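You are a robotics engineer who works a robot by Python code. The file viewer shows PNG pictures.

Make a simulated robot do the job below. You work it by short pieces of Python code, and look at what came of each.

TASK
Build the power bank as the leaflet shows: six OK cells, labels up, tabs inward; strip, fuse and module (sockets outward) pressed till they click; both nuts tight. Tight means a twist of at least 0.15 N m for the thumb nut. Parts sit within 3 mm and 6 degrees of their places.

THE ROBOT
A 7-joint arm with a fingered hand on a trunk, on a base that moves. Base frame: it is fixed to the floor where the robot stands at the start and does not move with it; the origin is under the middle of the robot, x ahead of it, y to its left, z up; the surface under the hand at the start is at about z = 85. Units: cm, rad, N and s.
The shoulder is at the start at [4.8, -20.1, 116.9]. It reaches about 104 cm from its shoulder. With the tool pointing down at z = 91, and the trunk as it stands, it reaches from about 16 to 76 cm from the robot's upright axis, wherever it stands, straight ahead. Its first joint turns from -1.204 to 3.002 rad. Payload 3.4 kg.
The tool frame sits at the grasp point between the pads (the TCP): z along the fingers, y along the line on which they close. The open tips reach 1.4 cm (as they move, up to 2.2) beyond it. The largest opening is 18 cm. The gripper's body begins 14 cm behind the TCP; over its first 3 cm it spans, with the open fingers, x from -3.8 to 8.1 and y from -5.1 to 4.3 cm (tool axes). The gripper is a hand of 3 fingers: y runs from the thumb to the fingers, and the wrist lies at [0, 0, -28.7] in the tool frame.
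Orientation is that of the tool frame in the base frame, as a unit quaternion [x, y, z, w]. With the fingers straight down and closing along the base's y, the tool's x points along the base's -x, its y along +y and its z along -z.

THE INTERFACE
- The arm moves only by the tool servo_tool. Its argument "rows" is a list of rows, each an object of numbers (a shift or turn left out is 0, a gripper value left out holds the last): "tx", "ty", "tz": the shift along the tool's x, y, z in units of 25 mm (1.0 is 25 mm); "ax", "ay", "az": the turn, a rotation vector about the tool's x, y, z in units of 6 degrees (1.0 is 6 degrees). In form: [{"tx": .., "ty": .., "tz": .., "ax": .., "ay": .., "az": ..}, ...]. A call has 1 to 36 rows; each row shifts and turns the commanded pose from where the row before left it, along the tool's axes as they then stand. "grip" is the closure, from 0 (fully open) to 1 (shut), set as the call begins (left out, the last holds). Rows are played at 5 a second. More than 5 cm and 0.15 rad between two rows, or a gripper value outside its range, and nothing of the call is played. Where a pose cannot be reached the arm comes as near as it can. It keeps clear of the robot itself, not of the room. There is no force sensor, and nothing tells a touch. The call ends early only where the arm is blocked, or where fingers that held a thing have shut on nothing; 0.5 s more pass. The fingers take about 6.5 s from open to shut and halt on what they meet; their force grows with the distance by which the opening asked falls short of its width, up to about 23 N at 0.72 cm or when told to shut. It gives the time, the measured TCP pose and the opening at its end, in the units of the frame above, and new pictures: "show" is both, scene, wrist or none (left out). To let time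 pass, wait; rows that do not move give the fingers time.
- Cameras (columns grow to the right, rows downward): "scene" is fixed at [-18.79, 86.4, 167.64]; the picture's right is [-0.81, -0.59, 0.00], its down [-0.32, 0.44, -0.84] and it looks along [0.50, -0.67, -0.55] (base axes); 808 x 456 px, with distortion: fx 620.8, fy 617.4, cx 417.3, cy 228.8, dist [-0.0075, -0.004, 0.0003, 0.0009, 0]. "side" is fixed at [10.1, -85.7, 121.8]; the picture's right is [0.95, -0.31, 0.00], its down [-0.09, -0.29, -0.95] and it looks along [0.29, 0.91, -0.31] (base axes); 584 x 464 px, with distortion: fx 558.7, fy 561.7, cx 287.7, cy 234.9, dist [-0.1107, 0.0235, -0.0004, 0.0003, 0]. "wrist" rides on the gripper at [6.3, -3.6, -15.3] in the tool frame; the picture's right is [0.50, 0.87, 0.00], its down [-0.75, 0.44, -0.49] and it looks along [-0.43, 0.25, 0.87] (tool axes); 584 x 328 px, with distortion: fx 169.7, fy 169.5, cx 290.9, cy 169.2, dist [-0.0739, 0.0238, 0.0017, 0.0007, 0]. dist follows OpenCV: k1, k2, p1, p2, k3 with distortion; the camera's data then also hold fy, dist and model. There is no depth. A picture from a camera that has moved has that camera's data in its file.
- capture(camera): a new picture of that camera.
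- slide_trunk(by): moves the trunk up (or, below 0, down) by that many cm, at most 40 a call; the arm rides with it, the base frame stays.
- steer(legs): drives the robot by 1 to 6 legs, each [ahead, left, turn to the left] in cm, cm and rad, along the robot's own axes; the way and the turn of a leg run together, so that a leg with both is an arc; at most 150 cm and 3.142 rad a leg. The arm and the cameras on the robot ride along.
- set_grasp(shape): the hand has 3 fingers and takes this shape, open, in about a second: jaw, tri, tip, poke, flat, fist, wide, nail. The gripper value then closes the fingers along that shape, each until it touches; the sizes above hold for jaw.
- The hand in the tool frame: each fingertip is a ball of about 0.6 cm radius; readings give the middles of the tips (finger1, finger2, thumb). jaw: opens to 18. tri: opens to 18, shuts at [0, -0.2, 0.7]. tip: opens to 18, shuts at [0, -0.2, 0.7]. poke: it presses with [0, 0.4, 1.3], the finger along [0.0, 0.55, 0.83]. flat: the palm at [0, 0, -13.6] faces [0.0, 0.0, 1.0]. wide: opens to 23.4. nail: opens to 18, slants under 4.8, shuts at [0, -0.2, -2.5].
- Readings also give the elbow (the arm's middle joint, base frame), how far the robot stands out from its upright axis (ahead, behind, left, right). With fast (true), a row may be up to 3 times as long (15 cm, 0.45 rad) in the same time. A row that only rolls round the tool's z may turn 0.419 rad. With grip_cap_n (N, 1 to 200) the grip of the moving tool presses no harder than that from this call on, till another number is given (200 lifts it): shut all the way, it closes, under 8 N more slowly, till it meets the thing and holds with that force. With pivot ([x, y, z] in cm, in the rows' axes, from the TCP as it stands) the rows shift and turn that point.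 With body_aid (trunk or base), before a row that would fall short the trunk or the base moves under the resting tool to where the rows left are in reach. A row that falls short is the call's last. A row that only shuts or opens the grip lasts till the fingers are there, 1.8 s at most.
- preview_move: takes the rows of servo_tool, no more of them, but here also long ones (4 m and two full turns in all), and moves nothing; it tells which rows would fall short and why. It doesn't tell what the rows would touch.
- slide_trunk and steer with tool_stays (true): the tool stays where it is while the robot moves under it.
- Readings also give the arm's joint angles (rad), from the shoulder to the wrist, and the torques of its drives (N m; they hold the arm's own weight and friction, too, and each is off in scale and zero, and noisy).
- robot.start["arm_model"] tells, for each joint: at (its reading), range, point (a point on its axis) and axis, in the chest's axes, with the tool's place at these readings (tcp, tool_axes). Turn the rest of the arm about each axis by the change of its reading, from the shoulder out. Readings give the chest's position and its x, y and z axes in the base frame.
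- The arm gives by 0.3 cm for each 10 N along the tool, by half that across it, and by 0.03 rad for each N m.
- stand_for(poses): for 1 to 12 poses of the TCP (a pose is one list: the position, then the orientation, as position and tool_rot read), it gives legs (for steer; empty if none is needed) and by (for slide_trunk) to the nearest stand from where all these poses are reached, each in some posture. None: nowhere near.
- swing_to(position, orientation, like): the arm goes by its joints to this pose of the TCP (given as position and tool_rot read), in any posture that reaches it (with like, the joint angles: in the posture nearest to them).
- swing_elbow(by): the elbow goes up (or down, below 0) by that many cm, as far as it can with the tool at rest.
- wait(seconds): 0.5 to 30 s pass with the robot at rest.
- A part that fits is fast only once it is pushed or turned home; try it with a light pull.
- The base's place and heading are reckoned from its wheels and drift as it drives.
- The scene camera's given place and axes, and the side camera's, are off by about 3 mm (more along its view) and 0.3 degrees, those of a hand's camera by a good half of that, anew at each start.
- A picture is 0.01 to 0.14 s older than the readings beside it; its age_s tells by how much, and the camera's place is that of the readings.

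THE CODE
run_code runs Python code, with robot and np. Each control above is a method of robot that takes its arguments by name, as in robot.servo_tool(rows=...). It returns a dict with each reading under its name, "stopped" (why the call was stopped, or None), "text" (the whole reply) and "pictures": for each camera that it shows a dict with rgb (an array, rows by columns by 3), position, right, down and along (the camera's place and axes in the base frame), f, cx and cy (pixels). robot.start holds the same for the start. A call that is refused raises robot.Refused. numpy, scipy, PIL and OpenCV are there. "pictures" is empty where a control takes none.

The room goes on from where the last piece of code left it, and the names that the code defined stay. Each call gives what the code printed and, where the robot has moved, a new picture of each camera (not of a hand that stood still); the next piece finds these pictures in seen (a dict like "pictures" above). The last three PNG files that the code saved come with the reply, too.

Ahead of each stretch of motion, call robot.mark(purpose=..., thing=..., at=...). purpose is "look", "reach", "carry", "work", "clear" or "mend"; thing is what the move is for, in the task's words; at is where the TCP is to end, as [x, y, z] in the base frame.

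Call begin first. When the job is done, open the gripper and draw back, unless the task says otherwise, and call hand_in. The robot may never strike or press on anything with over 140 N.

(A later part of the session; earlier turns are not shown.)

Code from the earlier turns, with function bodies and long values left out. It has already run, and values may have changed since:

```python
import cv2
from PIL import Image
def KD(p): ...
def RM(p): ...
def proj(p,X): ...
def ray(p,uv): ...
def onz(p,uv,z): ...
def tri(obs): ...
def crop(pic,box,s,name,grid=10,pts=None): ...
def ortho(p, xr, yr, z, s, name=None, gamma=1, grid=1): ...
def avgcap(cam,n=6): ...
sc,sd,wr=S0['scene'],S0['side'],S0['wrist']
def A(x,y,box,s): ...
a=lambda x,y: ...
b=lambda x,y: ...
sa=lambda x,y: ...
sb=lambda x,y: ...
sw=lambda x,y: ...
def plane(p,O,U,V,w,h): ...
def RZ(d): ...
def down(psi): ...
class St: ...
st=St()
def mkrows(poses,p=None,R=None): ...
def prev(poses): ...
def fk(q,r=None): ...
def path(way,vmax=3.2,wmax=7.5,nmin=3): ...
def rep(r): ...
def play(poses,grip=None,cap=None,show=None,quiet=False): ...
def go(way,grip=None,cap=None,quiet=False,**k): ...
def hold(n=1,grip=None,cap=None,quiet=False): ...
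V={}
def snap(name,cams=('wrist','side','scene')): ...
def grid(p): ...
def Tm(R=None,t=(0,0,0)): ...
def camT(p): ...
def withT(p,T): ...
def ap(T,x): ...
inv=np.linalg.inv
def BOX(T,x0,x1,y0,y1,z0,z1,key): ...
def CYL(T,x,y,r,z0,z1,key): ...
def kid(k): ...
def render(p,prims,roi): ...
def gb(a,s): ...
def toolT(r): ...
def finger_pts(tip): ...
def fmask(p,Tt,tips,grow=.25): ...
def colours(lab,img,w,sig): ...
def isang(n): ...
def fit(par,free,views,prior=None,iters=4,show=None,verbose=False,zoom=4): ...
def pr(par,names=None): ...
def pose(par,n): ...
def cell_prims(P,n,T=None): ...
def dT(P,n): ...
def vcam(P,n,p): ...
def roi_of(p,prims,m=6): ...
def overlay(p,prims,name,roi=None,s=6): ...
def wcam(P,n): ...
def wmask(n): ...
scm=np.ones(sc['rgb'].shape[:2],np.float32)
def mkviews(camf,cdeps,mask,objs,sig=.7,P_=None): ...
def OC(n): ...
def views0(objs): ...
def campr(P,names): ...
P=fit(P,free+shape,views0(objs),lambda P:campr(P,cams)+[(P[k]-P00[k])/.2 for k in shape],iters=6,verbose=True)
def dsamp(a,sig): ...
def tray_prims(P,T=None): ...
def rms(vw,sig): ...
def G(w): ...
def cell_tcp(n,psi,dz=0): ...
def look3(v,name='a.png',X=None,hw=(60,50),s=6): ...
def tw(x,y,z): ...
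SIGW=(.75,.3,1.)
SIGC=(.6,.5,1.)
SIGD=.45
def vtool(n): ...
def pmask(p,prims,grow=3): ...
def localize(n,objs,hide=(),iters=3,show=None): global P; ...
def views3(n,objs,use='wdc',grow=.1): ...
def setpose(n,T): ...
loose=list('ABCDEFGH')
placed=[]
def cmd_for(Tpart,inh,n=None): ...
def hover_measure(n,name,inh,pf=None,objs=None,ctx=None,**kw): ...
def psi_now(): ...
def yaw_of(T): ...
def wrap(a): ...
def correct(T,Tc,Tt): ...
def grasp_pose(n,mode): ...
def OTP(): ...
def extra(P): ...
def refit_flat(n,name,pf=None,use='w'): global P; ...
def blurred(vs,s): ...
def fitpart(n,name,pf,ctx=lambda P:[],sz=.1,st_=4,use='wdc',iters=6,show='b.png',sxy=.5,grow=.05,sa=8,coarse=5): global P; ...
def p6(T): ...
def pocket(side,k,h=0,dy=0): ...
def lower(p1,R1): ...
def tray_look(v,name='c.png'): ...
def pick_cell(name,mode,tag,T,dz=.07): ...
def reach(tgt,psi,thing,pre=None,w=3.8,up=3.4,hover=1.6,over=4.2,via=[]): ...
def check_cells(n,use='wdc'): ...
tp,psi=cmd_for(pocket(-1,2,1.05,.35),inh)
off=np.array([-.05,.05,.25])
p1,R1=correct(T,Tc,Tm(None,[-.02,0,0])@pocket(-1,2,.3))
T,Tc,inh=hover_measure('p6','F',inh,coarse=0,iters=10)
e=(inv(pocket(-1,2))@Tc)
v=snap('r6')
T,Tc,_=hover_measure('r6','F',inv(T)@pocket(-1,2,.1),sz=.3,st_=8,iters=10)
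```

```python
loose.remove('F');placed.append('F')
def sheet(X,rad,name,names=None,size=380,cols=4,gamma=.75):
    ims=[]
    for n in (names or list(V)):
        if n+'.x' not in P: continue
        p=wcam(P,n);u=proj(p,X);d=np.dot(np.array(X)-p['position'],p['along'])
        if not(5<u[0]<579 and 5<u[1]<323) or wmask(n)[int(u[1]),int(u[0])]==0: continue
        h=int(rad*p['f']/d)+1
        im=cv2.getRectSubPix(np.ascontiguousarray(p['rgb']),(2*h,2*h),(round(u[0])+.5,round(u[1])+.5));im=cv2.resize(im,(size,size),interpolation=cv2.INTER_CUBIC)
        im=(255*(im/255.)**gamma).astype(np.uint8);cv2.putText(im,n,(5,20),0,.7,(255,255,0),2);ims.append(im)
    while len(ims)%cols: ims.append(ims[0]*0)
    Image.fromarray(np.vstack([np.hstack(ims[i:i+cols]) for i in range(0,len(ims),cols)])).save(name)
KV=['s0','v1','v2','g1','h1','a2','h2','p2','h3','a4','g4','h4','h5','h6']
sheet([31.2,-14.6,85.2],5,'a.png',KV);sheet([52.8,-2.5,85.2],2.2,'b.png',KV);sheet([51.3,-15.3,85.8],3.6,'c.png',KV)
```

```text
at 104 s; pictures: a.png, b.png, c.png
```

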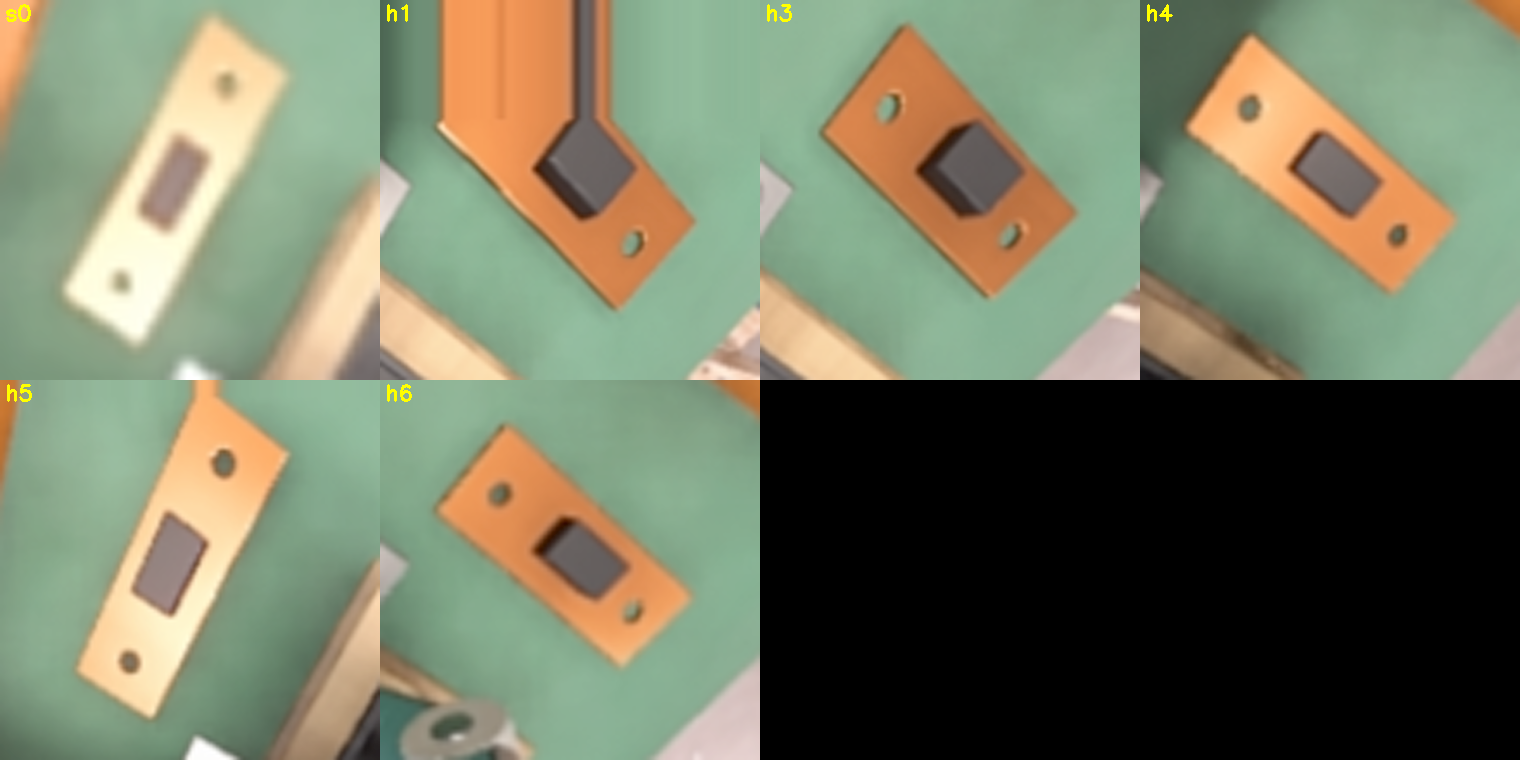

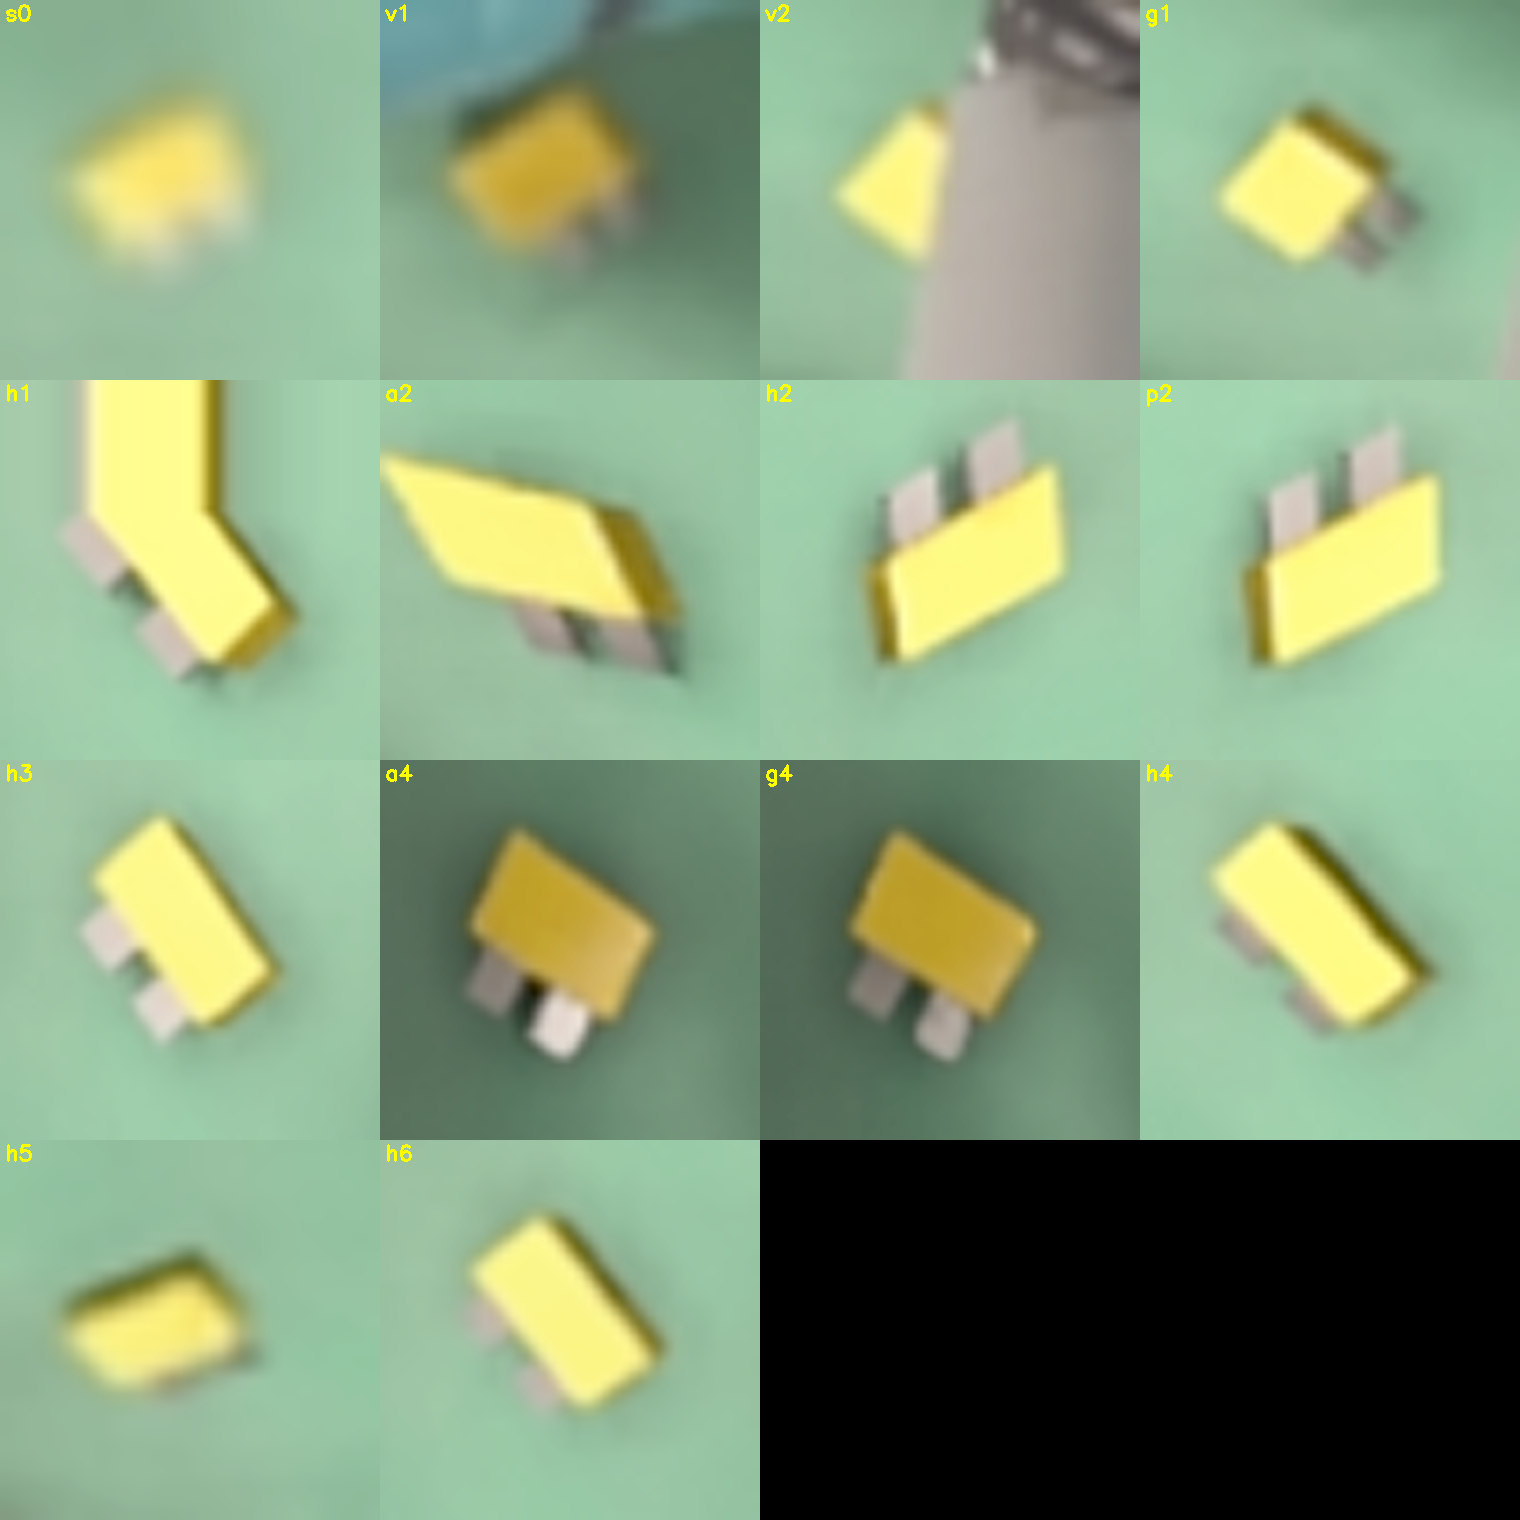

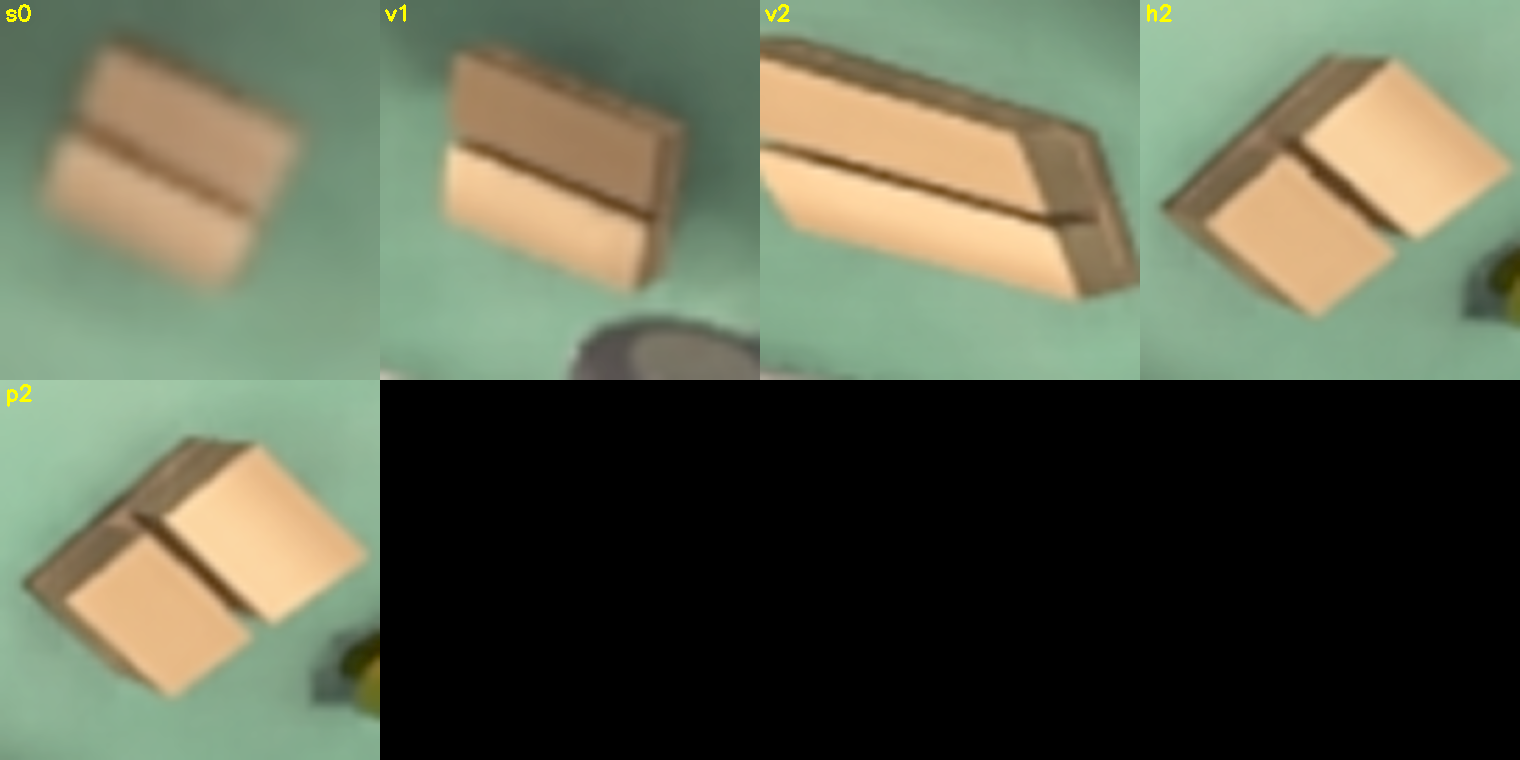

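```python
def strip_prims(P,T=None):
    T=pose(P,'S') if T is None else T;g=lambda k:P['s.'+k]
    return [BOX(T,-g('l'),g('l'),-g('w'),g('w'),0,g('t'),'sp'),BOX(T,-g('kl'),g('kl'),-g('kw'),g('kw'),g('t'),g('kh'),'sk')]+[CYL(T,s*g('hp'),0,g('hr'),g('t')-.01,g('t')+.005,'sh%d'%s) for s in(1,-1)]
def fuse_prims(P,T=None):   # x toward the blades, y along the width, z thickness (0 = mid-plane)
    T=pose(P,'U') if T is None else T;g=lambda k:P['u.'+k]
    return [BOX(T,-g('l'),g('l'),-g('w'),g('w'),-g('t'),g('t'),'ub')]+[BOX(T,g('l'),g('bl'),s*g('b0'),s*g('b1'),-.04,.04,'ul%d'%s) for s in(1,-1)]
def block_prims(P,T=None):
    T=pose(P,'K') if T is None else T;g=lambda k:P['k.'+k]
    return [BOX(T,-g('l'),g('l'),-g('w'),g('w'),0,g('h0'),'kb')]+[BOX(T,s*g('s'),s*g('l'),-g('w'),g('w'),g('h0'),g('h'),'kt%d'%s) for s in(1,-1)]
def mod_prims(P,T=None):    # +x = socket side
    T=pose(P,'M') if T is None else T;g=lambda k:P['m.'+k]
    return [BOX(T,-g('w'),g('w'),-g('l'),g('l'),0,g('h'),'mb')]+[BOX(T,g('lx')-g('lw'),g('lx')+g('lw'),g('ly')+(i-1.5)*g('lp')-g('ll'),g('ly')+(i-1.5)*g('lp')+g('ll'),g('h')-.01,g('h')+.02,'ml') for i in range(4)]
def nut_prims(P,n,T=None):
    T=pose(P,n) if T is None else T;g=lambda k:P['n.'+k]
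    return [CYL(T,0,0,g('r0'),0,g('h0'),n+'a'),CYL(T,0,0,g('r'),g('h0'),g('h'),n+'b'),CYL(T,0,0,g('hr'),g('h')-.01,g('h')+.005,n+'h')]
def lid_prims(P,T=None):
    T=pose(P,'L') if T is None else T;g=lambda k:P['l.'+k]
    return [BOX(T,-g('l'),g('l'),-g('w'),g('w'),0,g('h'),'lb'),BOX(T,g('kx')-g('kw'),g('kx')+g('kw'),-g('kl'),g('kl'),g('h'),g('kh'),'lk'),BOX(T,-g('l')-.005,-g('l')+.1,g('w0'),g('w1'),0,g('wh'),'lw')]+[CYL(T,g('hx')+s*g('hp'),0,g('hr'),g('h')-.01,g('h')+.005,'lh%d'%s) for s in(1,-1)]
def setp(pre,**k): P.update({pre+'.'+a_:b_ for a_,b_ in k.items()})
setp('S',x=31.4,y=-14.7,a=-.5);setp('s',l=3.9,w=1.3,t=.15,kl=1.0,kw=.55,kh=1.05,hp=2.8,hr=.28)
setp('U',x=52.85,y=-2.6,z=P['W.z']+.25,a=62);setp('u',l=.62,w=.95,t=.25,bl=1.3,b0=.2,b1=.72)
setp('K',x=51.2,y=-15.5,a=0);setp('k',l=1.8,w=2.0,h0=.5,h=1.2,s=.13)
csc,csd=vcam(P,'sc',sc),vcam(P,'sd',sd);cc=lambda x,y:A(x,y,(380,195),12);cd=lambda x,y:A(x,y,(240,255),5)
n1=tri([(csc,cc(734,283)),(csd,cd(944,272))]);n2=tri([(csc,cc(743,138)),(csd,cd(1132,326))]);print(n1,n2)
m1=tri([(csc,cc(1030,83)),(csd,cd(1160,452))]);m2=tri([(csc,cc(952,215)),(csd,cd(976,369))]);print(m1,m2)
l1=tri([(csc,sb(994,558)),(csd,cd(553,387))]);l2=tri([(csc,sb(1083,585)),(csd,cd(363,429))]);print(l1,l2)
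setp('N1',x=n1[0][0],y=n1[0][1],a=0);setp('N2',x=n2[0][0],y=n2[0][1],a=0);setp('n',r0=.6,h0=.9,r=1.2,h=1.9,hr=.22)
mc=(m1[0]+m2[0])/2;setp('M',x=mc[0],y=mc[1],a=0);setp('m',w=1.08,l=2.75,h=1.4,lx=.6,lw=.15,ll=.2,ly=0,lp=.8)
d_=l1[0]-l2[0];la=np.degrees(np.arctan2(d_[1],d_[0]));lc=(l1[0]+l2[0])/2-RZ(la).apply([1.6,0,0]);setp('L',x=lc[0],y=lc[1],a=la);setp('l',l=6,w=6,h=2.0,kx=1.6,kw=.4,kl=2.4,kh=2.8,w0=-1,w1=4.6,wh=1.1,hx=1.6,hp=2.8,hr=.3)
def allviews(objs,names):
    vs=mkviews(lambda P:vcam(P,'sc',sc),['sc'],scm,objs,SIGC)+mkviews(lambda P:vcam(P,'sd',sd),['sd'],None,objs,SIGD)
    for n in names: vs+=mkviews(lambda P,n=n:wcam(P,n),[n,'he'],wmask(n),objs,SIGW)
    return vs
def fitshape(objs,poses_,pre,names,iters=8,show=None,skipside=False,ex=[]):
    global P
    sh=[k for k in P if k.startswith(pre+'.')];Q=dict(P);vs=allviews(objs,names)
    if skipside: vs=[v_ for v_ in vs if 'sd' not in v_['deps']]
    fr=[n+'.'+k for n in poses_ for k in 'xya']+ex
    P=fit(P,fr,blurred(vs,1.6),iters=4)
    P=fit(P,fr+sh,vs,lambda P:[(P[k]-Q[k])/.3 for k in sh],iters=iters,show=show);pr(P)
OS=(strip_prims,['S','s']);OU=(fuse_prims,['U','u']);OK_=(block_prims,['K','k']);OM=(mod_prims,['M','m']);OL=(lid_prims,['L','l'])
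def ON(n): return (lambda P:nut_prims(P,n),[n,'n'])
fitshape([OS],['S'],'s',['s0','h3','h4','h5','m5','h6'],show='a.png',skipside=True)
fitshape([OU],['U'],'u',['g1','a2','h2','h3','a4','g4','h4','h6'],show='b.png',ex=['U.z'])
fitshape([OK_],['K'],'k',['s0','v1','v2','h2'],show='c.png')
```

```text
(array([ 52.844, -21.786,  86.751]), [array([-0., -0.]), array([-0.,  0.])]) (array([ 55.975, -26.73 ,  86.775]), [array([-0. , -0.1]), array([-0.1,  0.1])])
(array([ 52.62 , -32.768,  86.485]), [array([-0.1, -0.2]), array([-0.3,  0.3])]) (array([ 50.788, -26.954,  86.507]), [array([0.2, 0.3]), array([ 0.4, -0.4])])
(array([ 38.665, -25.229,  87.124]), [array([0. , 0.1]), array([ 0.1, -0.1])]) (array([ 33.022, -25.782,  87.114]), [array([-0., -0.]), array([-0.,  0.])])
S.x=31.385(0.003)  S.y=-14.894(0.002)  S.a=-1.262(0.048)  s.l=3.888(0.004)  s.w=1.290(0.002)  s.t=0.266(0.007)  s.kl=1.067(0.004)  s.kw=0.561(0.003)  s.kh=1.150(0.010)  s.hp=2.803(0.006)  s.hr=0.319(0.005)
U.x=52.805(0.004)  U.y=-2.707(0.003)  U.a=60.408(0.180)  U.z=85.171(0.006)  u.l=0.608(0.003)  u.w=0.934(0.003)  u.t=0.232(0.005)  u.bl=1.260(0.009)  u.b0=0.185(0.008)  u.b1=0.721(0.007)
K.x=51.286(0.004)  K.y=-15.557(0.007)  K.a=1.295(0.100)  k.l=1.804(0.004)  k.w=2.014(0.006)  k.h0=0.678(0.018)  k.h=1.140(0.006)  k.s=0.173(0.004)
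at 104 s; pictures: a.png, b.png, c.png
```

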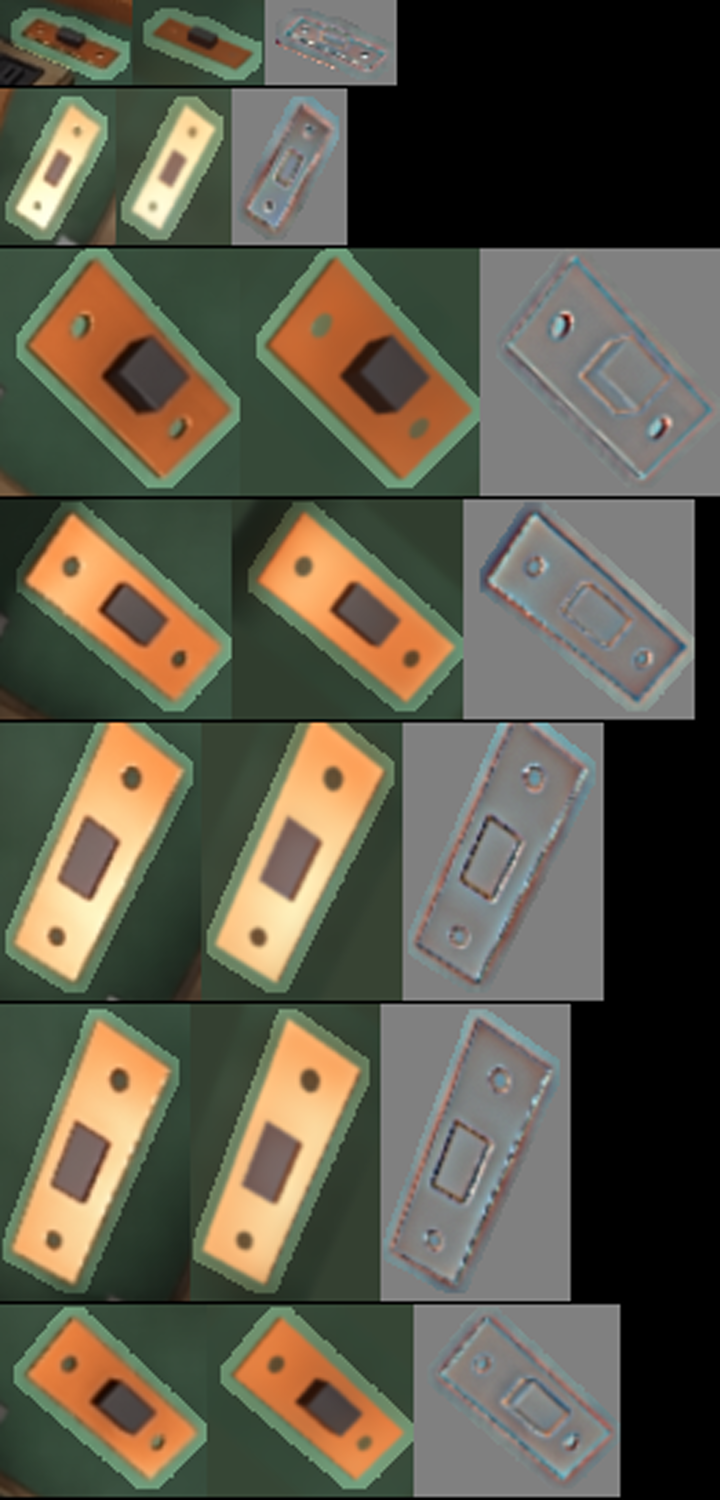

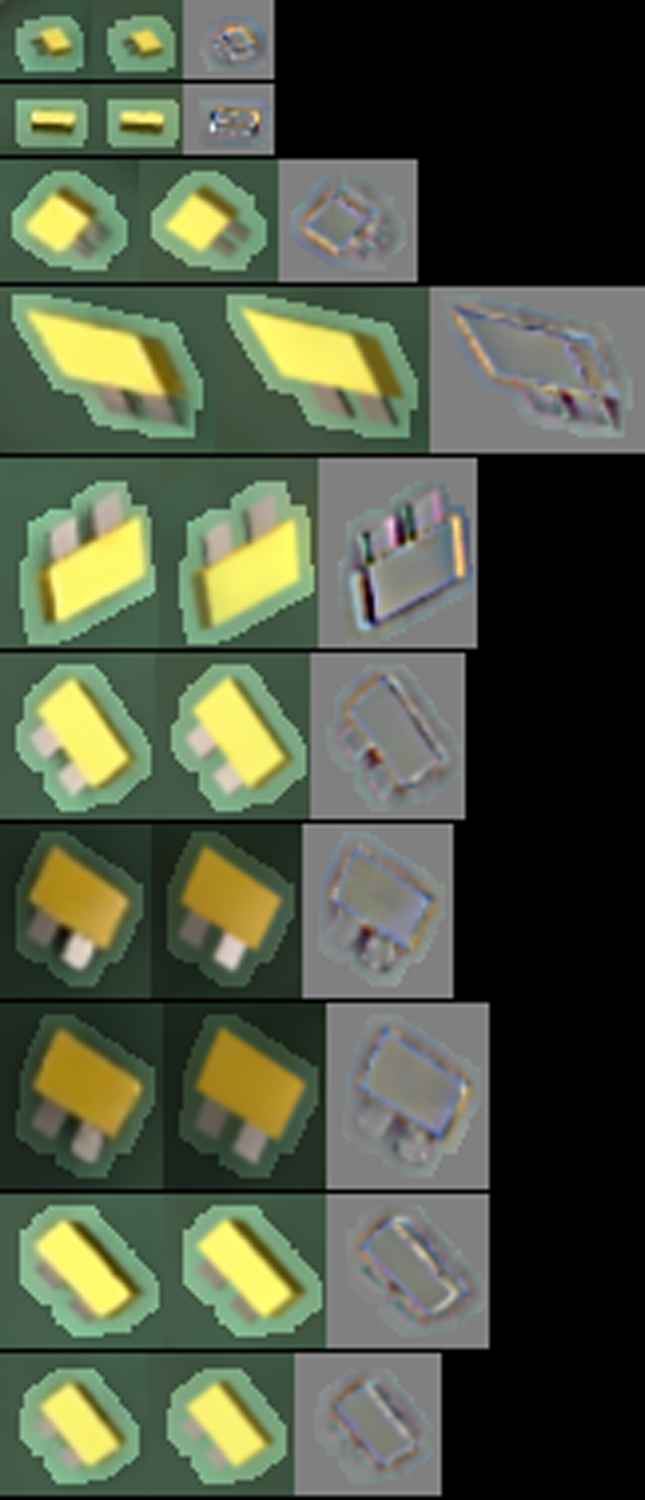

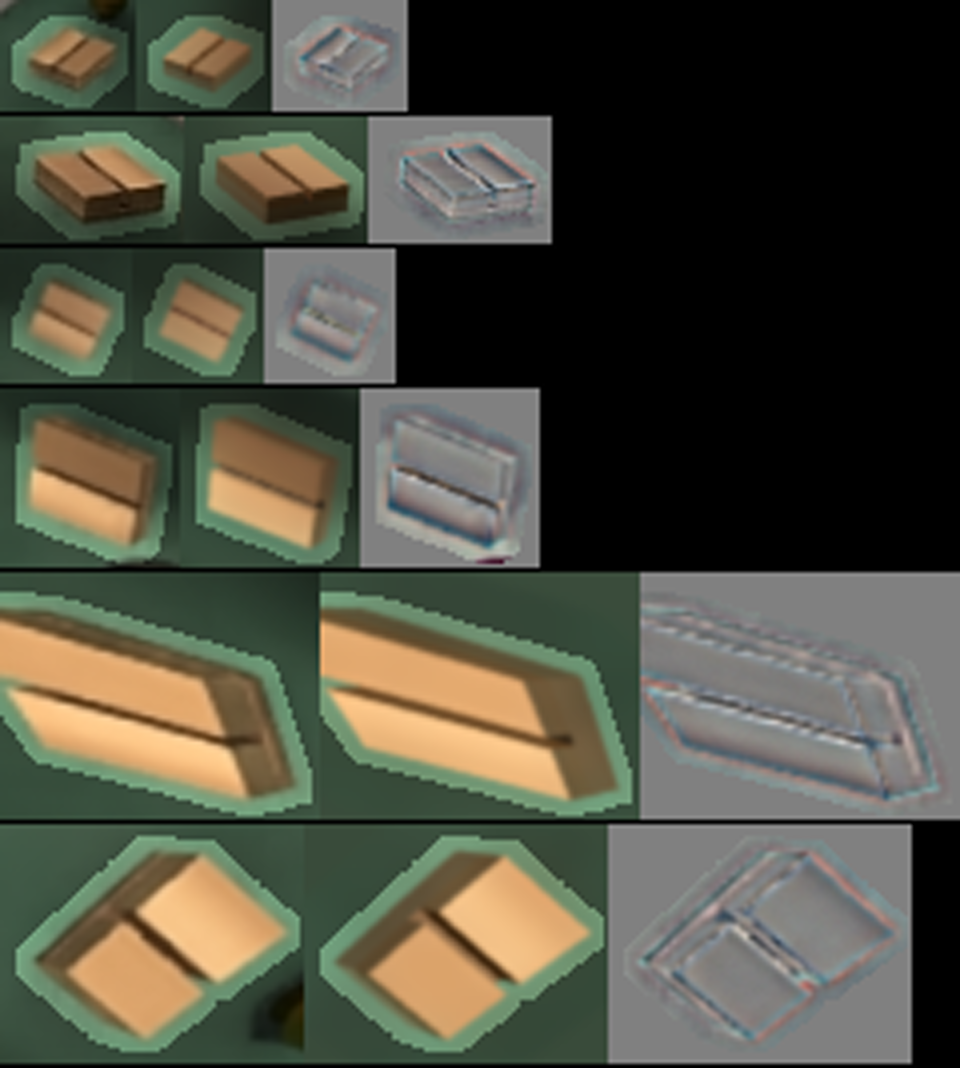

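```python
fitshape([OM],['M'],'m',['v1','h2','h5','m5'],show='a.png')
fitshape([ON('N1'),ON('N2')],['N1','N2'],'n',['s0','v1','h5','m5'],show='b.png')
fitshape([OL],['L'],'l',['s0','h5','m5','h6'],show='c.png')
```

```text
M.x=51.706(0.006)  M.y=-29.727(0.007)  M.a=-2.525(0.109)  m.w=1.102(0.005)  m.l=2.796(0.006)  m.h=1.418(0.006)  m.lx=0.758(0.008)  m.lw=0.227(0.007)  m.ll=0.232(0.006)  m.ly=-0.045(0.008)  m.lp=0.805(0.005)
N1.x=52.778(0.012)  N1.y=-21.634(0.010)  N1.a=0.000(10.000)  N2.x=55.849(0.014)  N2.y=-26.616(0.013)  N2.a=0.000(10.000)  n.r0=0.857(0.013)  n.h0=0.810(0.022)  n.r=1.208(0.007)  n.h=1.769(0.011)  n.hr=0.272(0.011)
L.x=34.223(0.002)  L.y=-25.670(0.002)  L.a=5.306(0.025)  l.l=6.026(0.003)  l.w=6.009(0.002)  l.h=2.138(0.003)  l.kx=1.605(0.006)  l.kw=0.461(0.005)  l.kl=2.403(0.013)  l.kh=3.036(0.015)  l.w0=-1.002(0.079)  l.w1=4.728(0.110)  l.wh=1.103(0.039)  l.hx=1.614(0.006)  l.hp=2.793(0.005)  l.hr=0.297(0.005)
at 104 s; pictures: a.png, b.png, c.png
```

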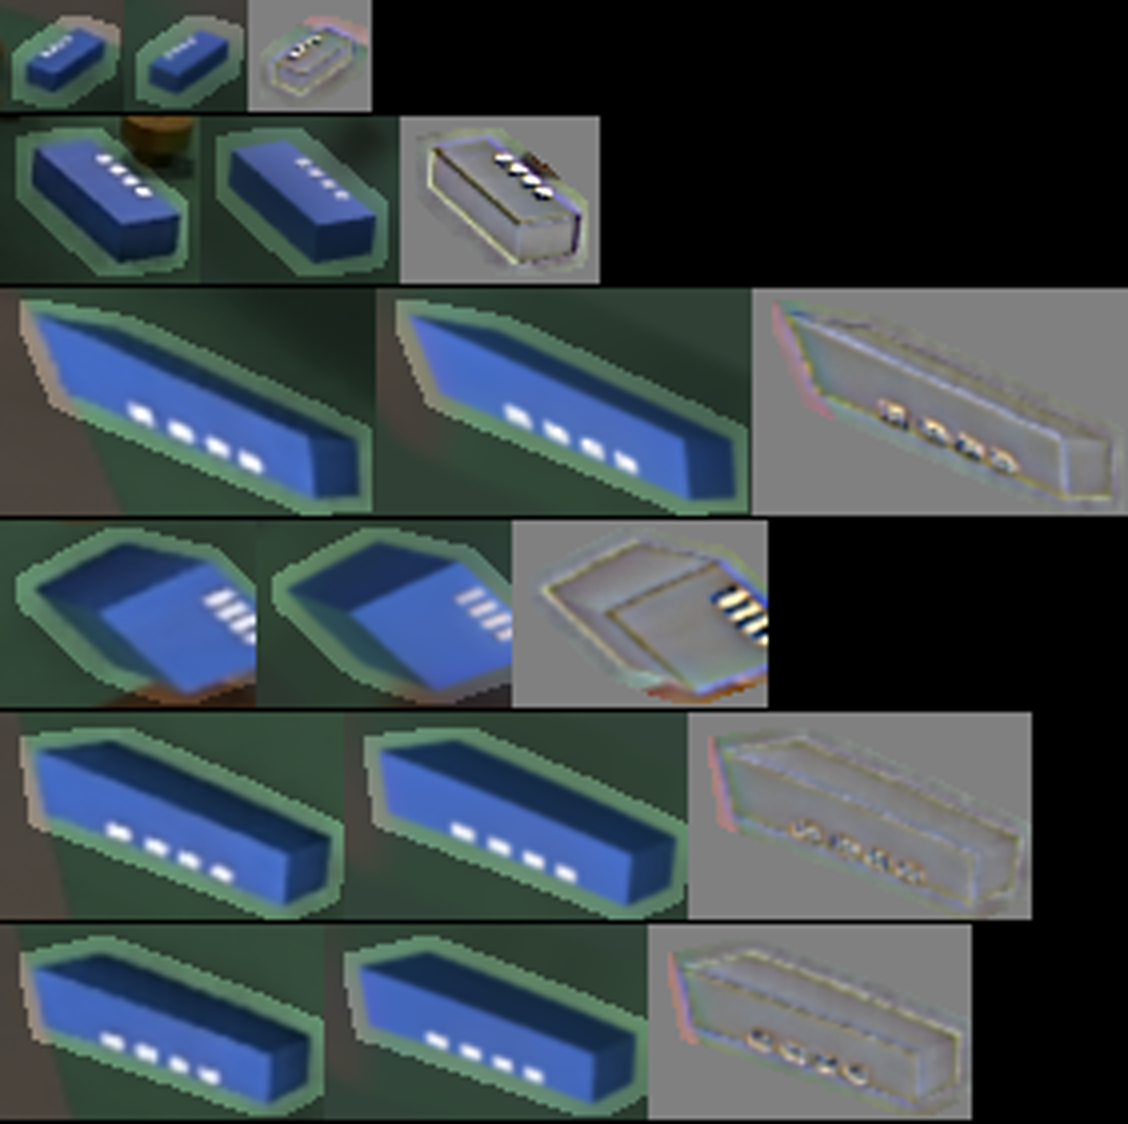

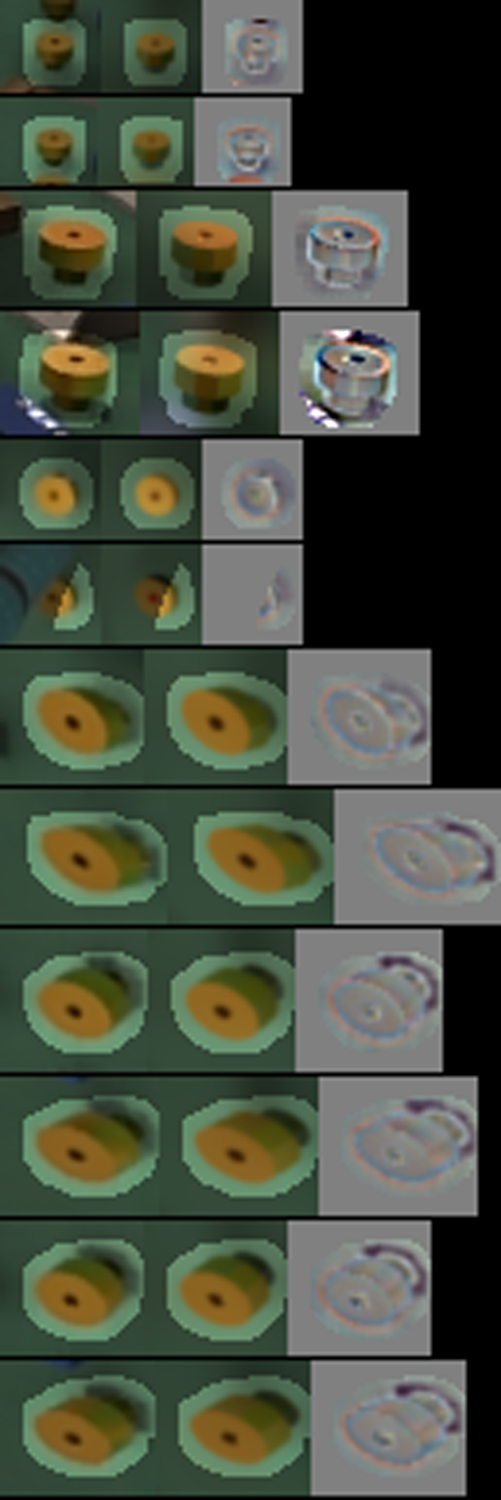

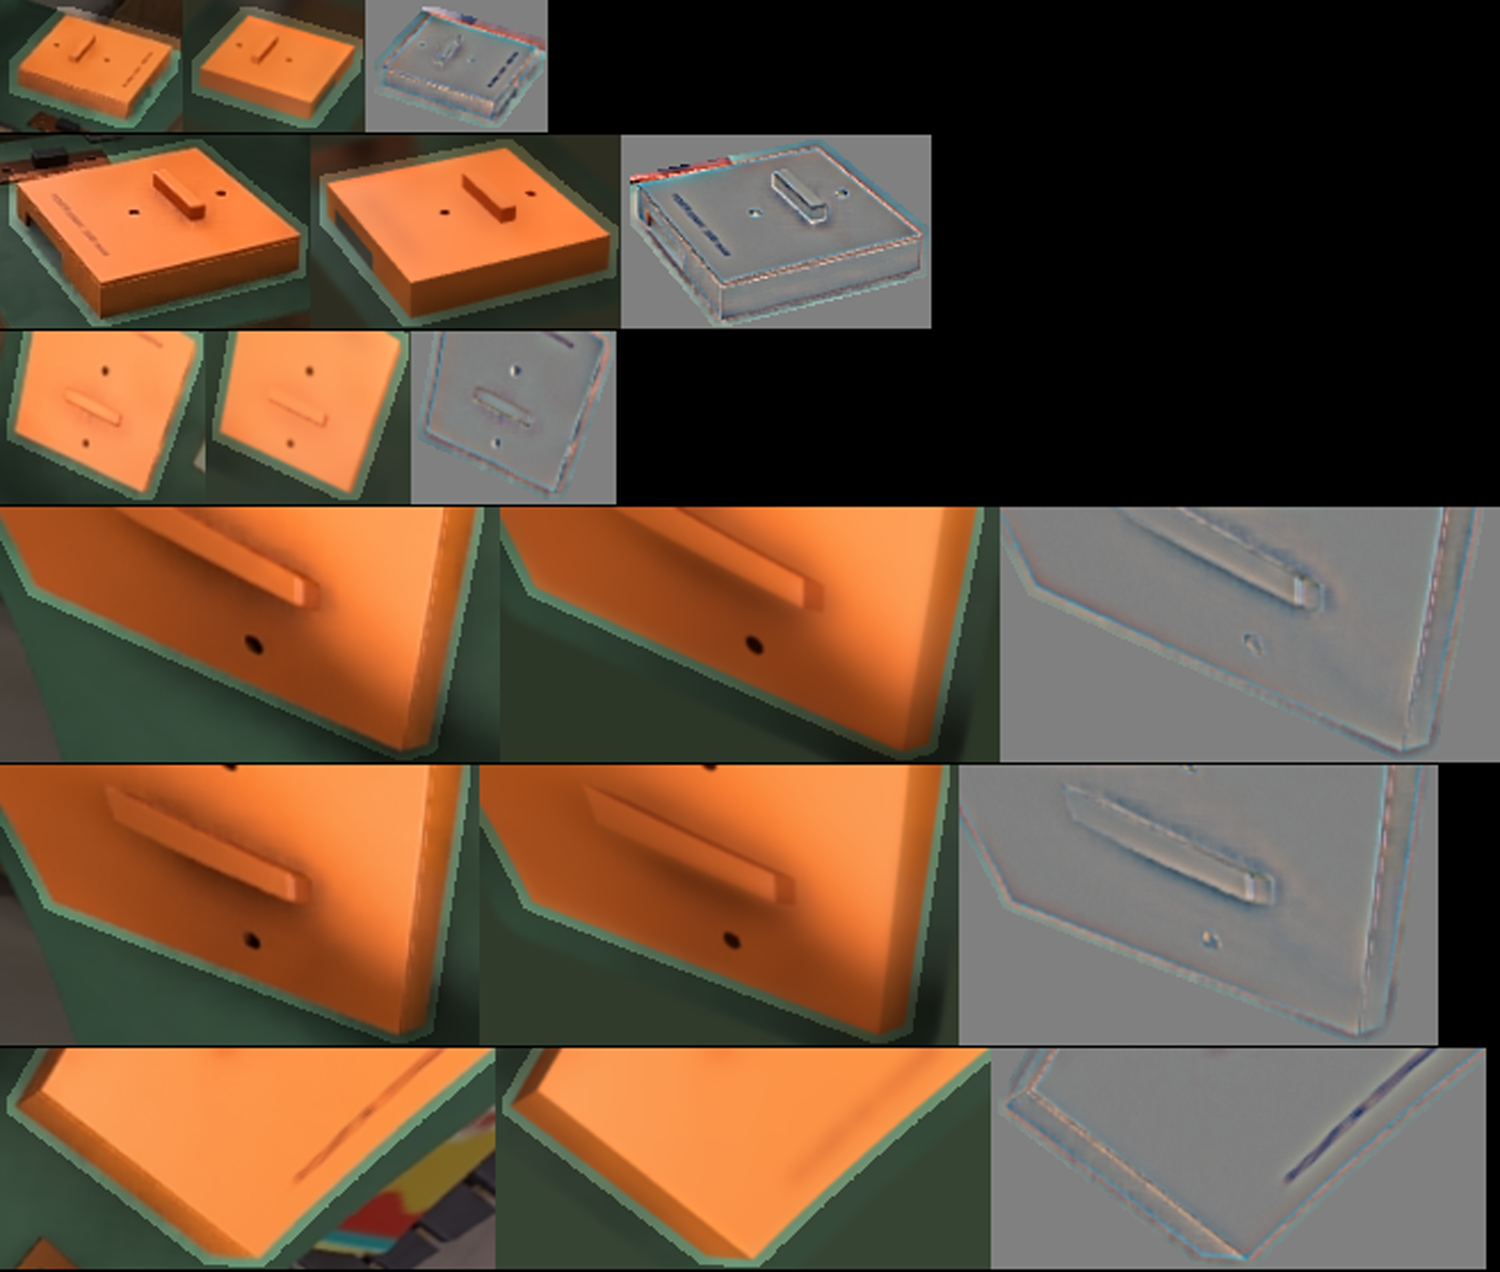

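```python
P['n.r0']=.65
psi=P['S.a']+180;tgt=np.array([P['S.x'],P['S.y'],P['W.z']+1.62])+down(psi).apply([0,.38,0]);print(tgt)
reach(tgt,psi,'strip',pre=[.25,0,.25],w=2.9,up=3.0,over=3.8)
v=snap('a7');look3(v)
others=dict(S=OS,U=OU,K=OK_,M=OM,L=OL,N1=ON('N1'),N2=ON('N2'))
def refs(*skip): return [OTP()]+[o for k,o in others.items() if k not in skip]+[OC(c) for c in loose]
T=localize('a7',refs('S'));refit_flat('a7','S',strip_prims);tray_look(v);check_cells('a7')
```

```text
[ 31.376 -15.274  86.545]
t 108.6 pos [31.45, -15.31, 88.15] err [0.044 0.014 0.255] rot err [-0.229  0.003 -0.343] w 3.01 stop None
   tips [[1.86, 1.01, 0.67], [-1.81, 0.93, 0.69], [0.0, -2.07, 0.67]] q [2.04, 0.942, -1.976, 2.395, -1.494, 1.354, -0.143] tau [14.27, -3.08, 6.86, -0.91, 0.76, -0.15, 0.03]
a7.x=-0.166(0.002)  a7.y=-0.059(0.002)  a7.z=-0.035(0.004)  a7.rx=-0.024(0.014)  a7.ry=0.219(0.023)  a7.rz=-0.035(0.008)
tool [ 31.358 -15.275  88.102] minus cmd [-0.048  0.049  0.208]
S.x=31.392(0.010)  S.y=-14.891(0.008)  S.a=-1.228(0.227)
B.x=34.615(0.008)  B.y=0.596(0.011)  B.z=86.493(0.013)  B.a=271.824(0.162)  B.rx=0.353(0.561)  B.ry=-0.006(0.201)
  >> B xyz [-1.252  2.941  1.569] yaw -89.4 roll,pitch [ 0.4 -0. ]
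A.x=37.390(0.017)  A.y=0.584(0.016)  A.z=86.546(0.015)  A.a=272.981(0.332)  A.rx=0.918(0.896)  A.ry=1.135(0.500)
  >> A xyz [1.523 2.871 1.621] yaw -88.2 roll,pitch [0.9 1.1]
E.x=40.182(0.024)  E.y=0.677(0.027)  E.z=86.563(0.019)  E.a=272.039(0.696)  E.rx=1.709(0.957)  E.ry=0.012(0.618)
  >> E xyz [4.316 2.905 1.638] yaw -89.2 roll,pitch [1.7 0. ]
C.x=34.732(0.010)  C.y=-5.202(0.008)  C.z=86.502(0.012)  C.a=91.027(0.164)  C.rx=-0.694(0.676)  C.ry=0.108(0.279)
  >> C xyz [-1.256 -2.858  1.577] yaw 89.8 roll,pitch [-0.7  0.1]
D.x=37.524(0.010)  D.y=-5.175(0.008)  D.z=86.522(0.012)  D.a=91.390(0.138)  D.rx=0.134(0.693)  D.ry=0.233(0.263)
  >> D xyz [ 1.536 -2.89   1.598] yaw 90.2 roll,pitch [0.1 0.2]
F.x=40.398(0.015)  F.y=-5.059(0.016)  F.z=86.531(0.019)  F.a=91.810(0.377)  F.rx=-2.610(0.934)  F.ry=-0.609(0.620)
  >> F xyz [ 4.412 -2.834  1.607] yaw 90.6 roll,pitch [-2.6 -0.6]
at 109 s; pictures: scene, wrist, side, a.png, b.png, c.png
```

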